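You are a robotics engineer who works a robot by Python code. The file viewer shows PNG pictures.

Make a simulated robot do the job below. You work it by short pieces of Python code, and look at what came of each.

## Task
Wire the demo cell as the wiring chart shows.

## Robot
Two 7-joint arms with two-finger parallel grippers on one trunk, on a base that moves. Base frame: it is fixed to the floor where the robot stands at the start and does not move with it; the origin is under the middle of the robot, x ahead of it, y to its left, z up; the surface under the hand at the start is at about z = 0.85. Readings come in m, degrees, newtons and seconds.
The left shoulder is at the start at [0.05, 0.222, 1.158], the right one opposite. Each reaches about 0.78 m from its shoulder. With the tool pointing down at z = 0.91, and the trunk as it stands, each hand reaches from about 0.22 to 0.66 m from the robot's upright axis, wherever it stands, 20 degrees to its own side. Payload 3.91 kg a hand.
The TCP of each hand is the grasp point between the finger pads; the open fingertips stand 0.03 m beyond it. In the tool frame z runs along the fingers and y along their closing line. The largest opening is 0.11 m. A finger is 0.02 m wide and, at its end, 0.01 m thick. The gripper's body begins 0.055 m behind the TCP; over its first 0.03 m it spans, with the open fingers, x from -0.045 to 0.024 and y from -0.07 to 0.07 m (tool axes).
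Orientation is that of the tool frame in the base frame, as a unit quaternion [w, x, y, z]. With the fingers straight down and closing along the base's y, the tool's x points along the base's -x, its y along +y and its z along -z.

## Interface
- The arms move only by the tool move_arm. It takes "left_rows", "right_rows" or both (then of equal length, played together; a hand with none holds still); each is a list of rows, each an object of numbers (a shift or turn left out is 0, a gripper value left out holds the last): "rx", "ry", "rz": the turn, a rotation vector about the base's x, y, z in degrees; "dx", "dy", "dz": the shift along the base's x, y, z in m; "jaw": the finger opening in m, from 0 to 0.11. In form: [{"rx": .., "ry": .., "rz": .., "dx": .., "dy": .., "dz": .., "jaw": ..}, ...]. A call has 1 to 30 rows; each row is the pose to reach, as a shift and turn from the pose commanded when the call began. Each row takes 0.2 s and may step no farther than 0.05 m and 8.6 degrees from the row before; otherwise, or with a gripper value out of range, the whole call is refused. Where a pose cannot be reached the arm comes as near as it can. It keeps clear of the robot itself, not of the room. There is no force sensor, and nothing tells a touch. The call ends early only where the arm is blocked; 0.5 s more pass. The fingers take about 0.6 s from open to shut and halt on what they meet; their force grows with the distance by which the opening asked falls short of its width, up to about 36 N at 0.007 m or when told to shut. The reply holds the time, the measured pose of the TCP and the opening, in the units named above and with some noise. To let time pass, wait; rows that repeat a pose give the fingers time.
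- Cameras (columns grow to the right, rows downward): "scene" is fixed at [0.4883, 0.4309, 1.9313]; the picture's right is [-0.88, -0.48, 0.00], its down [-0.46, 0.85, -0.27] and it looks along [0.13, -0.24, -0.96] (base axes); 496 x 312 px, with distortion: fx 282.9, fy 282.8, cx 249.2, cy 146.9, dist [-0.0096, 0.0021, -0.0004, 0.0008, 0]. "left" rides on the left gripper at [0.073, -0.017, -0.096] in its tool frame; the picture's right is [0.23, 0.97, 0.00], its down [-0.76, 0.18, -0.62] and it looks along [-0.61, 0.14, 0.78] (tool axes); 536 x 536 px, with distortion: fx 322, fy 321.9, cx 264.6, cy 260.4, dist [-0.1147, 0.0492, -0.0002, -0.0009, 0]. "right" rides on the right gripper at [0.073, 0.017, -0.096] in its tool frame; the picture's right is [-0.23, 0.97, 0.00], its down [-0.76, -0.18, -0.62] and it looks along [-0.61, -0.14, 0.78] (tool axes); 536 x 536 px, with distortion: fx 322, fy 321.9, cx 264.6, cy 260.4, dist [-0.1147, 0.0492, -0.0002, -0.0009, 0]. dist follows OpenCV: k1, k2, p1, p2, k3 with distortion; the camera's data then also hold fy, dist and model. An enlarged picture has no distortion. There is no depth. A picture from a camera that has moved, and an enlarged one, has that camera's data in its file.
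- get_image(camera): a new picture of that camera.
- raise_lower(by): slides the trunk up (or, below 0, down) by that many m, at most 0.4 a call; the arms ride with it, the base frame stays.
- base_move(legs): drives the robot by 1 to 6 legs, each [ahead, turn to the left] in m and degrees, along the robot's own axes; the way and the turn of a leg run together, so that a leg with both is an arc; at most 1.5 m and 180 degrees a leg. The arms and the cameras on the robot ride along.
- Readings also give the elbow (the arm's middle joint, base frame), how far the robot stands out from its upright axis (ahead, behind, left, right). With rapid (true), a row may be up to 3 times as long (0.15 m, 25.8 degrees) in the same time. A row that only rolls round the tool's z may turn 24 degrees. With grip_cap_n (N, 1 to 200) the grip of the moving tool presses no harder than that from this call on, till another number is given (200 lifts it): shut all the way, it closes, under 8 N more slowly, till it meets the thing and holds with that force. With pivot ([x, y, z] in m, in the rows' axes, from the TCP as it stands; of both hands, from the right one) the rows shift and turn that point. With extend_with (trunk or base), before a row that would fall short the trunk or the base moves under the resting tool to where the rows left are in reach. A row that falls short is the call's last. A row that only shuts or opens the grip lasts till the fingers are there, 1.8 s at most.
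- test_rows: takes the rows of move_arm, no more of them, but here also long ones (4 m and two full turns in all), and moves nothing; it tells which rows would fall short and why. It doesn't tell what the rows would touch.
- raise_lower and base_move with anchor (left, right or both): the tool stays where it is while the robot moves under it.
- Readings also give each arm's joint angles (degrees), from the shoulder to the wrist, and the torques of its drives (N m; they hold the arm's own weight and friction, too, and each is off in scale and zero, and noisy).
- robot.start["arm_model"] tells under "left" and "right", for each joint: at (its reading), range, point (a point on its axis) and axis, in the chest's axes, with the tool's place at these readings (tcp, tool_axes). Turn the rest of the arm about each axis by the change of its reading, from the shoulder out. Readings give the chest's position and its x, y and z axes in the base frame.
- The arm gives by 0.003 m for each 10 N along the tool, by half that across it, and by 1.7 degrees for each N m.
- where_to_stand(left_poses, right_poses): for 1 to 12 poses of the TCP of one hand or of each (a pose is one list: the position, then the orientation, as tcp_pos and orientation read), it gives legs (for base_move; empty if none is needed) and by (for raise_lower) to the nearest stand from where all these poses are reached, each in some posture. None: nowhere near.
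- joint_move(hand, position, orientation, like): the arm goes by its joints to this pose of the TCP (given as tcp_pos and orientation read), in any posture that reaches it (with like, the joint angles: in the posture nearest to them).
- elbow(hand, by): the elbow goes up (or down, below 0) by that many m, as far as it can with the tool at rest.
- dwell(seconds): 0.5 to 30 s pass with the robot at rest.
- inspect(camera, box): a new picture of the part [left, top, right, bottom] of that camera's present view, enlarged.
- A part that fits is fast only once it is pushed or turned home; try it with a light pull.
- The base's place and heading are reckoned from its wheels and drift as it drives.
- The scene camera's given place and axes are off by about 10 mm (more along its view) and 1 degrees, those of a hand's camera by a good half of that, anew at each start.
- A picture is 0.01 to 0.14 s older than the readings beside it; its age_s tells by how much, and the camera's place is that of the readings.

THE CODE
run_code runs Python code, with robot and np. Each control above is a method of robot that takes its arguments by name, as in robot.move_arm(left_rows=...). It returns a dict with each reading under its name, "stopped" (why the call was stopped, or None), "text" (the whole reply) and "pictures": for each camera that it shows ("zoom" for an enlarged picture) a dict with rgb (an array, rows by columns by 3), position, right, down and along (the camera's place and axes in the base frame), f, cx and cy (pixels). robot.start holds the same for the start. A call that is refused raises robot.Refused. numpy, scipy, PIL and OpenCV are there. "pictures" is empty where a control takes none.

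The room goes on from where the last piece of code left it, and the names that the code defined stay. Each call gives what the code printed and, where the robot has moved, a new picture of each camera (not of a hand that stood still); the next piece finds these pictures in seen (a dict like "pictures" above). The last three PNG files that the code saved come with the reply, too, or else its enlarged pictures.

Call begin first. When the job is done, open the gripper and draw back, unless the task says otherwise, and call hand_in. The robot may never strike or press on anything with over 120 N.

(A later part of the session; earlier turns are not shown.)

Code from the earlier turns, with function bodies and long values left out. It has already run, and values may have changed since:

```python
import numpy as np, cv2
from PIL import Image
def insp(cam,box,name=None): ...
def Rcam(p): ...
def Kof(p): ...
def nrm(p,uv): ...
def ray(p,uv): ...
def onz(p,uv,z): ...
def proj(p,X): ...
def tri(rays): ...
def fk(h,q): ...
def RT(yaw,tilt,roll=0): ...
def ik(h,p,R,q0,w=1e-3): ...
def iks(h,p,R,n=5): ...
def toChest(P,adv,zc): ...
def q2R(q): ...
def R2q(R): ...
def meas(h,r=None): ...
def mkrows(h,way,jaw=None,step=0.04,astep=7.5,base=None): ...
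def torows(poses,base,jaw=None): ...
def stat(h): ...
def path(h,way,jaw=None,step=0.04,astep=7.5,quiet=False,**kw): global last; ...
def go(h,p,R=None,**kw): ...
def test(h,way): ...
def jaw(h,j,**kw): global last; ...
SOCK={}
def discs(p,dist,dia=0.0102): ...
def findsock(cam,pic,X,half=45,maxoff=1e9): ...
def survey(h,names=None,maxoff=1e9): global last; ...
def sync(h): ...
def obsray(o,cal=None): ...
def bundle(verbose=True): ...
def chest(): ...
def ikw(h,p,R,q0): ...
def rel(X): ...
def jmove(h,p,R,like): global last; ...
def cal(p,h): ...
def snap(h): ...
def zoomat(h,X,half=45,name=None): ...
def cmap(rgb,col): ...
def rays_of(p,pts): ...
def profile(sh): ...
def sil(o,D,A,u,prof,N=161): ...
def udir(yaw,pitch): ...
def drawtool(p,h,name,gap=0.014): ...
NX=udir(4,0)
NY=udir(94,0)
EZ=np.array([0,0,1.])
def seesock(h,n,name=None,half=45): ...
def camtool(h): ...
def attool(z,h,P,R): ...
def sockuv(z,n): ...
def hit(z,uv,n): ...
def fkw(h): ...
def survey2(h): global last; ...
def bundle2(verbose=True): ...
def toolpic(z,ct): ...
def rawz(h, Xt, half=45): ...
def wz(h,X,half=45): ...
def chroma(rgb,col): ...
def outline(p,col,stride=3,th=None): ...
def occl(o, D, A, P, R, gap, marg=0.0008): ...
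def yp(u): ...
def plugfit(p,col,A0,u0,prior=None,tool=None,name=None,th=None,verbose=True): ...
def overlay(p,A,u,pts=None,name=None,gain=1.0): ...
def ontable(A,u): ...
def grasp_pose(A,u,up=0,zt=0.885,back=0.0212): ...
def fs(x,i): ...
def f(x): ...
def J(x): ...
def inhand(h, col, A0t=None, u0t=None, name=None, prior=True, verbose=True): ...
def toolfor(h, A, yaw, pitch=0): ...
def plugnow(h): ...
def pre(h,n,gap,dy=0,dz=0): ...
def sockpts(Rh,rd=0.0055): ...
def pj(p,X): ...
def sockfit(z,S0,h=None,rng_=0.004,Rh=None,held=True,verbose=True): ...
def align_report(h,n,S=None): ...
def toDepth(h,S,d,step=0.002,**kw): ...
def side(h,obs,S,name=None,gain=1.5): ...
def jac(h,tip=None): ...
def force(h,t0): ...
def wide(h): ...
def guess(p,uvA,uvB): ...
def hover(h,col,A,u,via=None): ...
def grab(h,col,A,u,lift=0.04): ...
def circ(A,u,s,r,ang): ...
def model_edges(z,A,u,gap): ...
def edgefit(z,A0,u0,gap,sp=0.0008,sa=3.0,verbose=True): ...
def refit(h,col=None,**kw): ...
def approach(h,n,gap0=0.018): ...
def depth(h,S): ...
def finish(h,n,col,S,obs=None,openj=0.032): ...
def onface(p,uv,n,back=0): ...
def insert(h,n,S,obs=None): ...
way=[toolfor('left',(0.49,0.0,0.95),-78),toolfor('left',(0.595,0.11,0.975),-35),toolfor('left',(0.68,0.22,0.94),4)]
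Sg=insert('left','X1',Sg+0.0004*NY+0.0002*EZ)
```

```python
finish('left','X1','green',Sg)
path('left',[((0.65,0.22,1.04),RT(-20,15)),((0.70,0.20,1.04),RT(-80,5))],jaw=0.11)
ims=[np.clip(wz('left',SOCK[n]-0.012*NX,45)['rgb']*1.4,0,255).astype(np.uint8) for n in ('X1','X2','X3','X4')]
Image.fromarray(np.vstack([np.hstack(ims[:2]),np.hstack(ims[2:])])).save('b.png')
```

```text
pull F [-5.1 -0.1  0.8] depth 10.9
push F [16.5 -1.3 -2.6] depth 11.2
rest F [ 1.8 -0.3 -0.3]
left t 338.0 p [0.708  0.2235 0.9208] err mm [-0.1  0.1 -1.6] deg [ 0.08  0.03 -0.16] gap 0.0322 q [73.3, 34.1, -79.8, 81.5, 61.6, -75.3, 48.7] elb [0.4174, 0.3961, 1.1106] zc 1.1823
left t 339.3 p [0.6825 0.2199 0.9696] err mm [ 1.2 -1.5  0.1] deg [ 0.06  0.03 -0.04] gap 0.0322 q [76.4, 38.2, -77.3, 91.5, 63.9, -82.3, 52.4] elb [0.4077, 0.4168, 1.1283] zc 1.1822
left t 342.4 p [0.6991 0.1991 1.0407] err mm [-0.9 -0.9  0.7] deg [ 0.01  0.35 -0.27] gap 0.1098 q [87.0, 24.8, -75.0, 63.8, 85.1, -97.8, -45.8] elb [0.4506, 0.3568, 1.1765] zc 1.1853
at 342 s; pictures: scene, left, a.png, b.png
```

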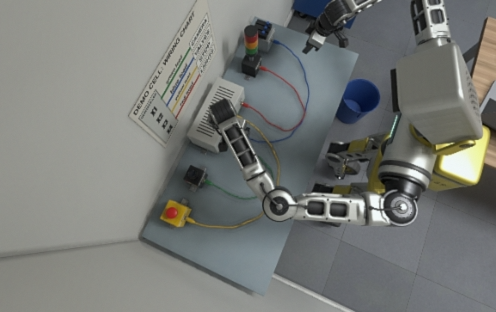

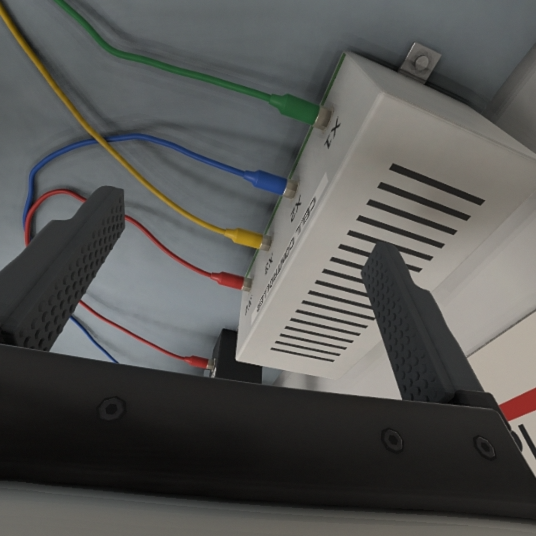

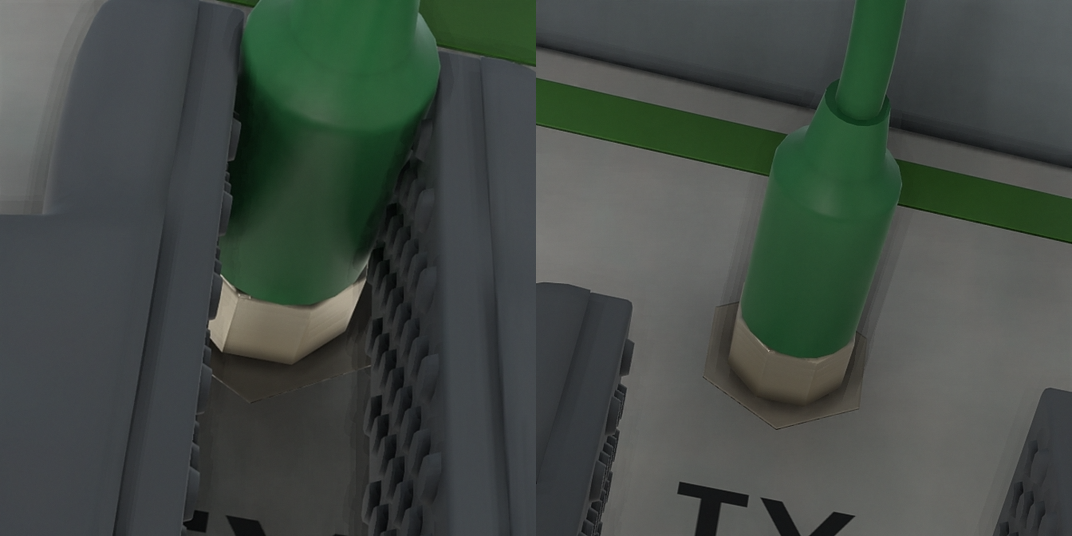

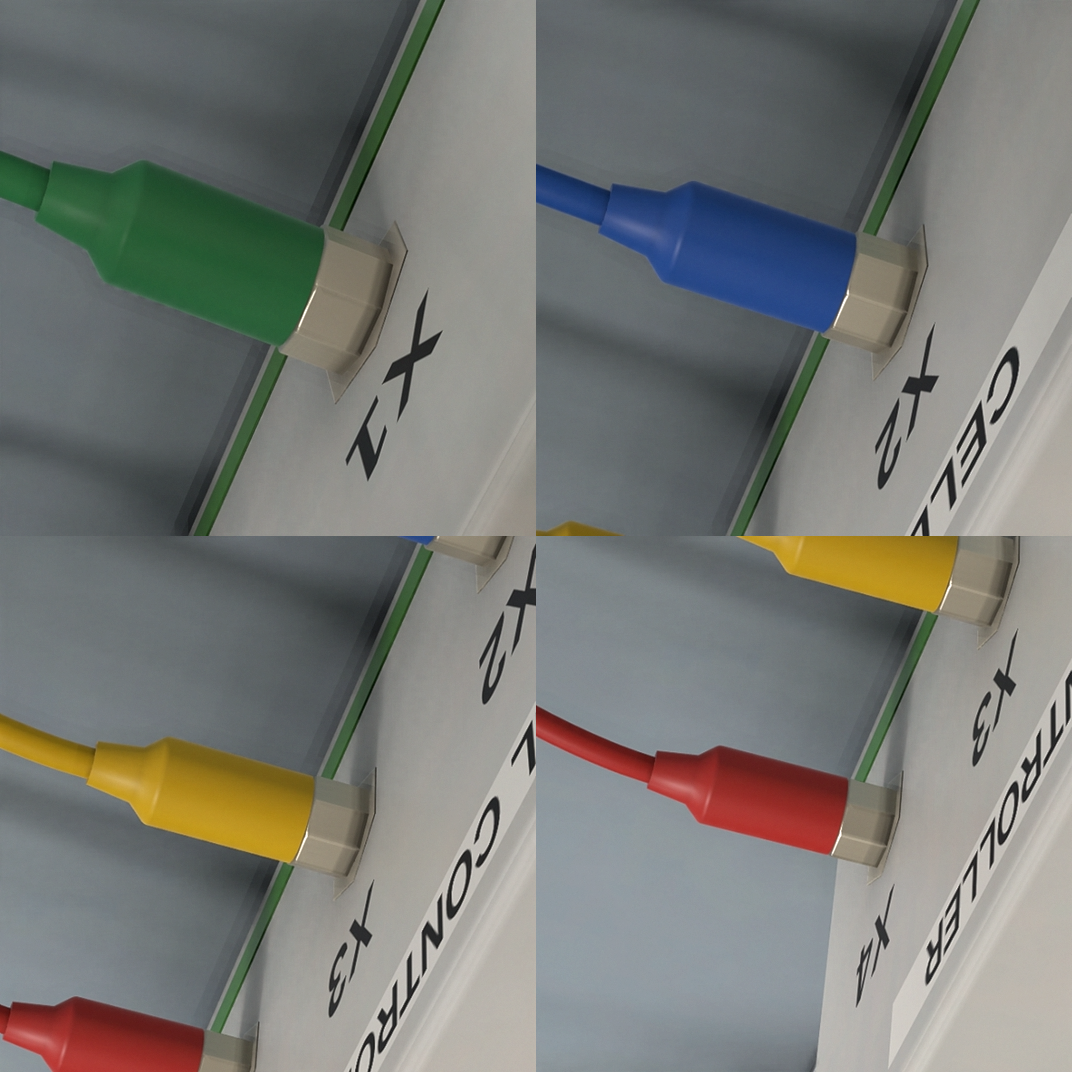

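```python
path('left',[((0.62,0.28,1.07),RT(0,10)),((0.655,0.36,1.06),RT(85,5))])
ims=[np.clip(wz('left',SOCK[n]-0.012*NX,45)['rgb']*1.4,0,255).astype(np.uint8) for n in ('CAMERA','STOP')]
path('right',[((0.66,-0.16,1.05),RT(-80,5))],jaw=0.11)
ims+=[wz('right',SOCK[n]-0.012*NX,45)['rgb'] for n in ('LIGHTS','VALVES')]
Image.fromarray(np.vstack([np.hstack(ims[:2]),np.hstack(ims[2:])])).save('a.png')
path('right',[((0.56,-0.24,1.10),RT(4,10))])
path('left',[((0.58,0.26,1.10),RT(4,15)),((0.60,0.18,1.13),RT(0,50))])
Image.fromarray(np.rot90(robot.get_image(camera='left')['pictures']['left']['rgb'],2).copy()).save('b.png')
```

```text
left t 347.4 p [0.6542 0.3581 1.0589] err mm [-0.8 -1.9 -1.1] deg [-0.13  0.07 -0.27] gap 0.1098 q [81.9, 43.5, -63.8, 75.0, 73.6, -109.7, 107.4] elb [0.3969, 0.4378, 1.1652] zc 1.1853
right t 350.2 p [ 0.6597 -0.1599  1.0503] err mm [-0.3  0.1  0.3] deg [-0.04 -0.05  0.07] gap 0.11 q [110.0, 35.9, -109.4, 86.9, -77.4, 87.1, -48.4] elb [0.4603, -0.3578, 1.2655] zc 1.1847
right t 353.0 p [ 0.5584 -0.2396  1.1006] err mm [-1.6  0.4  0.6] deg [ 0.09 -0.11  0.27] gap 0.11 q [117.8, 66.8, -101.4, 119.2, -81.5, 90.8, -128.5] elb [0.3516, -0.47, 1.2459] zc 1.1853
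left t 356.6 p [0.5991 0.1788 1.1296] err mm [-0.9 -1.2 -0.4] deg [-0.15  0.1   0.31] gap 0.1098 q [79.6, 44.9, -63.6, 129.8, 47.4, -95.3, 69.4] elb [0.3883, 0.4427, 1.1554] zc 1.1853
at 357 s; pictures: scene, right, left, a.png, b.png
```

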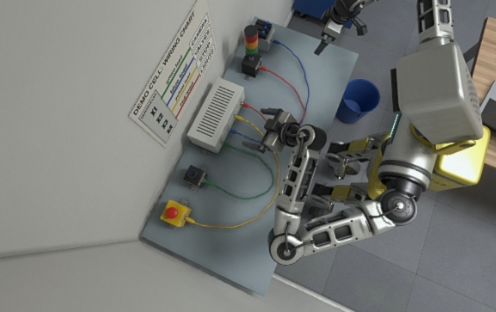

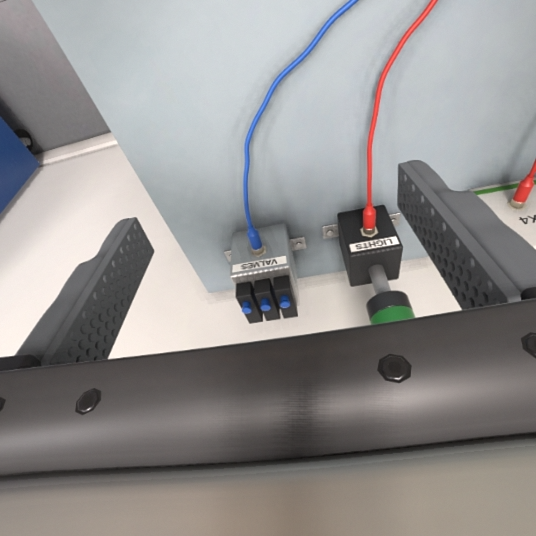

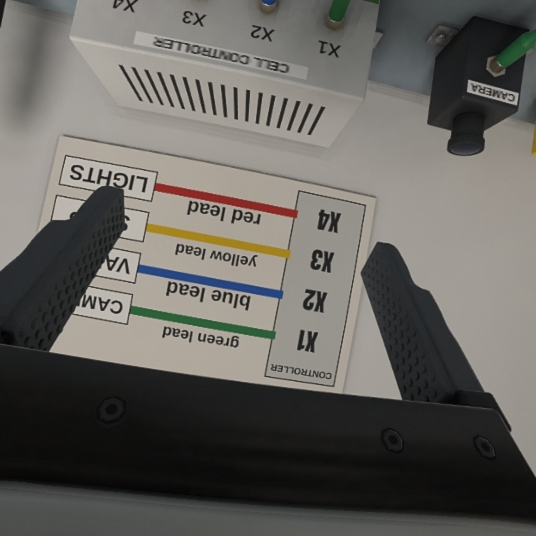

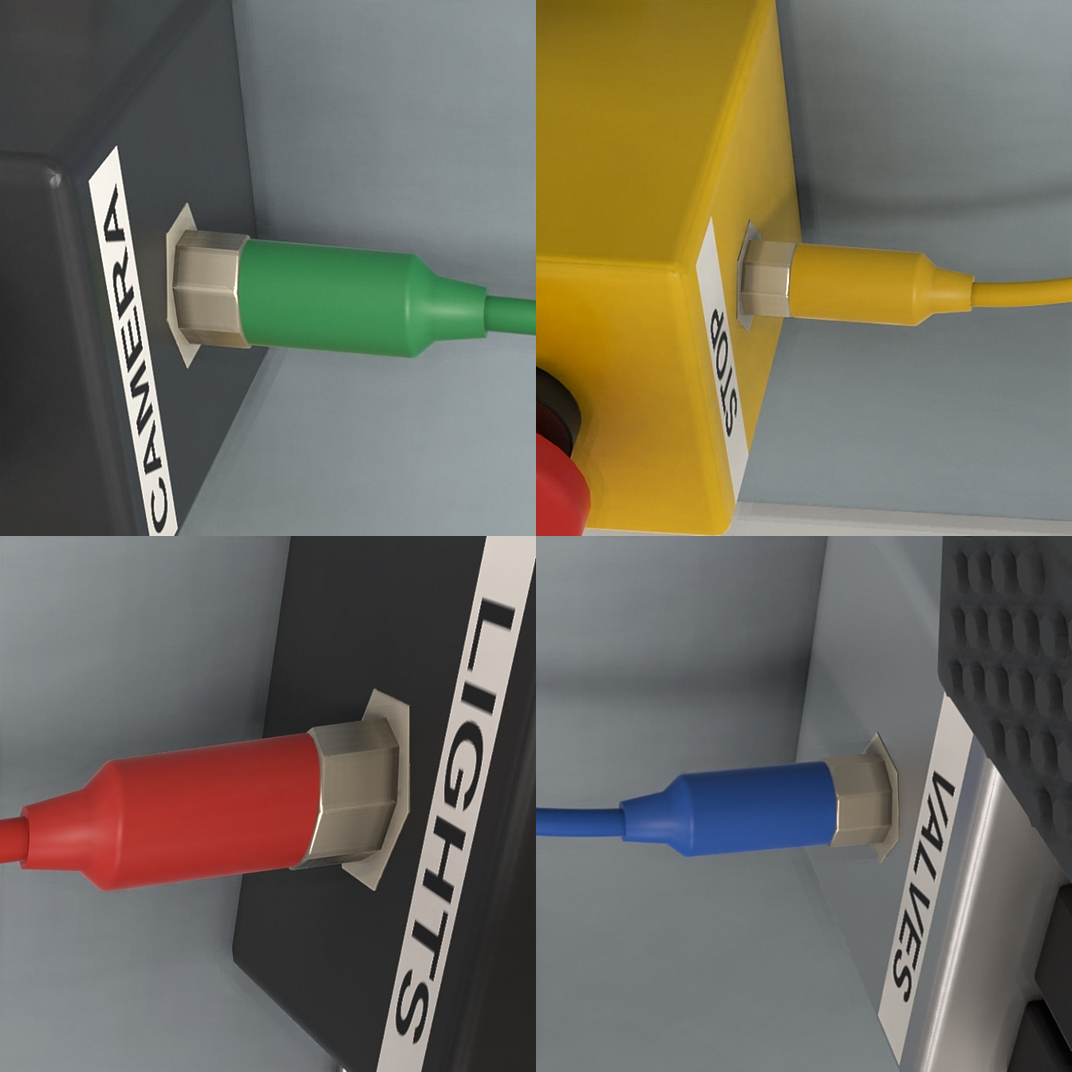

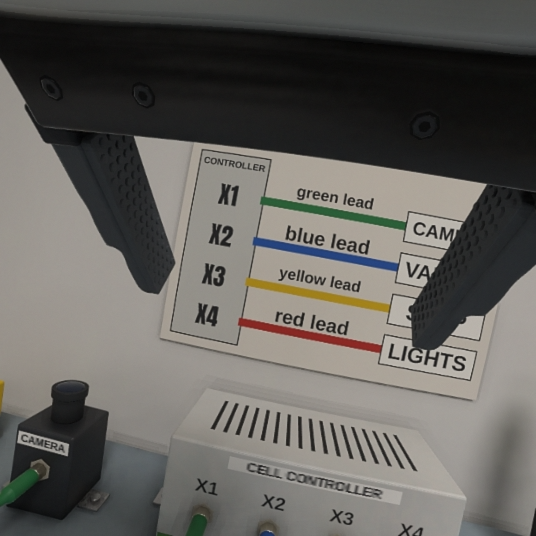

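```python
go('left',(0.52,0.24,1.14),RT(4,5))
go('right',(0.52,-0.22,1.14),RT(4,5))
last=robot.dwell(seconds=4)
insp('scene',[140,10,350,270],'a.png')
print(last['text'])
```

```text
left t 358.5 p [0.5199 0.2394 1.1404] err mm [-0.1 -0.6  0.4] deg [0.05 0.07 0.13] gap 0.1098 q [98.8, 52.1, -72.2, 114.1, 101.3, -108.0, 64.4] elb [0.362, 0.4637, 1.2261] zc 1.1906
right t 359.4 p [ 0.5213 -0.2213  1.1406] err mm [ 1.3 -1.3  0.6] deg [ 0.18 -0.16 -0.09] gap 0.11 q [122.0, 64.1, -97.2, 121.1, -71.0, 98.4, -122.4] elb [0.3574, -0.4585, 1.2662] zc 1.1887
time: 363.4
left_tcp_pos: [0.5205, 0.2404, 1.1401]
left_orientation: [0.043, -0.036, 0.998, 0.001]
left_finger_gap: 0.1098
left_joint angles: [98.8, 52.2, -72.1, 114.2, 101.2, -107.9, 64.4]
left_joint torques: [10.1, -0.69, 4.76, -0.88, -0.06, 0.0, -0.01]
left_elbow: [0.3579, 0.4677, 1.2252]
right_tcp_pos: [0.5215, -0.2215, 1.1404]
right_orientation: [0.044, -0.034, 0.998, 0.003]
right_finger_gap: 0.11
right_joint angles: [121.9, 64.1, -97.2, 121.0, -71.1, 98.4, -122.5]
right_joint torques: [6.81, -3.18, 4.74, -2.02, 0.04, 0.19, -0.05]
right_elbow: [0.3554, -0.4623, 1.2637]
trunk travel left (down, up): [-0.428, 0.054]
robot x, y, heading: [0.1516, 0.0071, 4.0]
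stands out: [0.428, 0.293, 0.512, 0.545]
chest position: [0.1483, 0.0053, 1.1887]
chest axes: [[0.9976, 0.0693, 0.0], [-0.0693, 0.9976, 0.0], [0.0, 0.0, 1.0]]
at 363 s; pictures: scene, right, left, a.png
```

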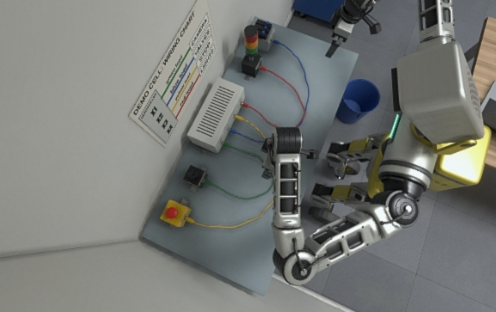

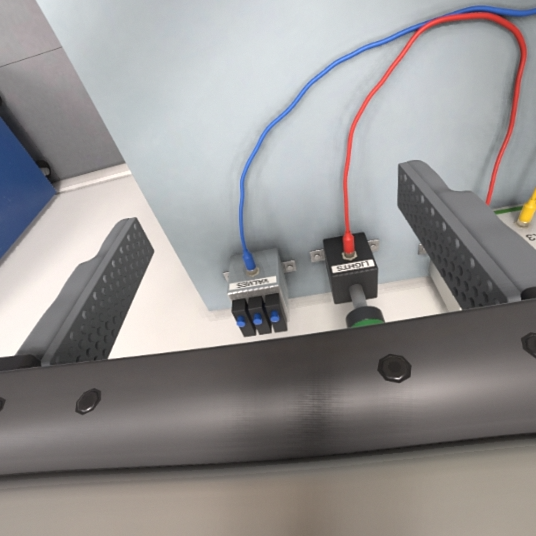

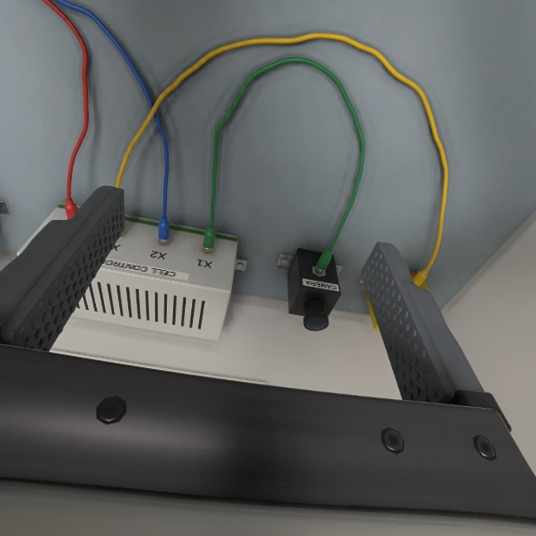

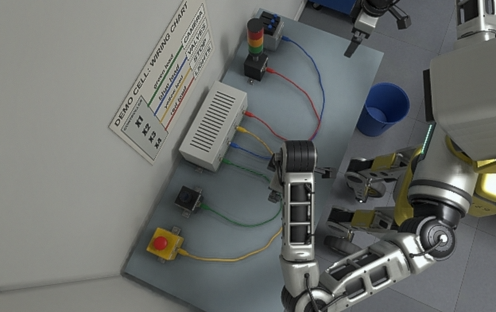

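Request:
hand_in()

```text
Handed in.
```

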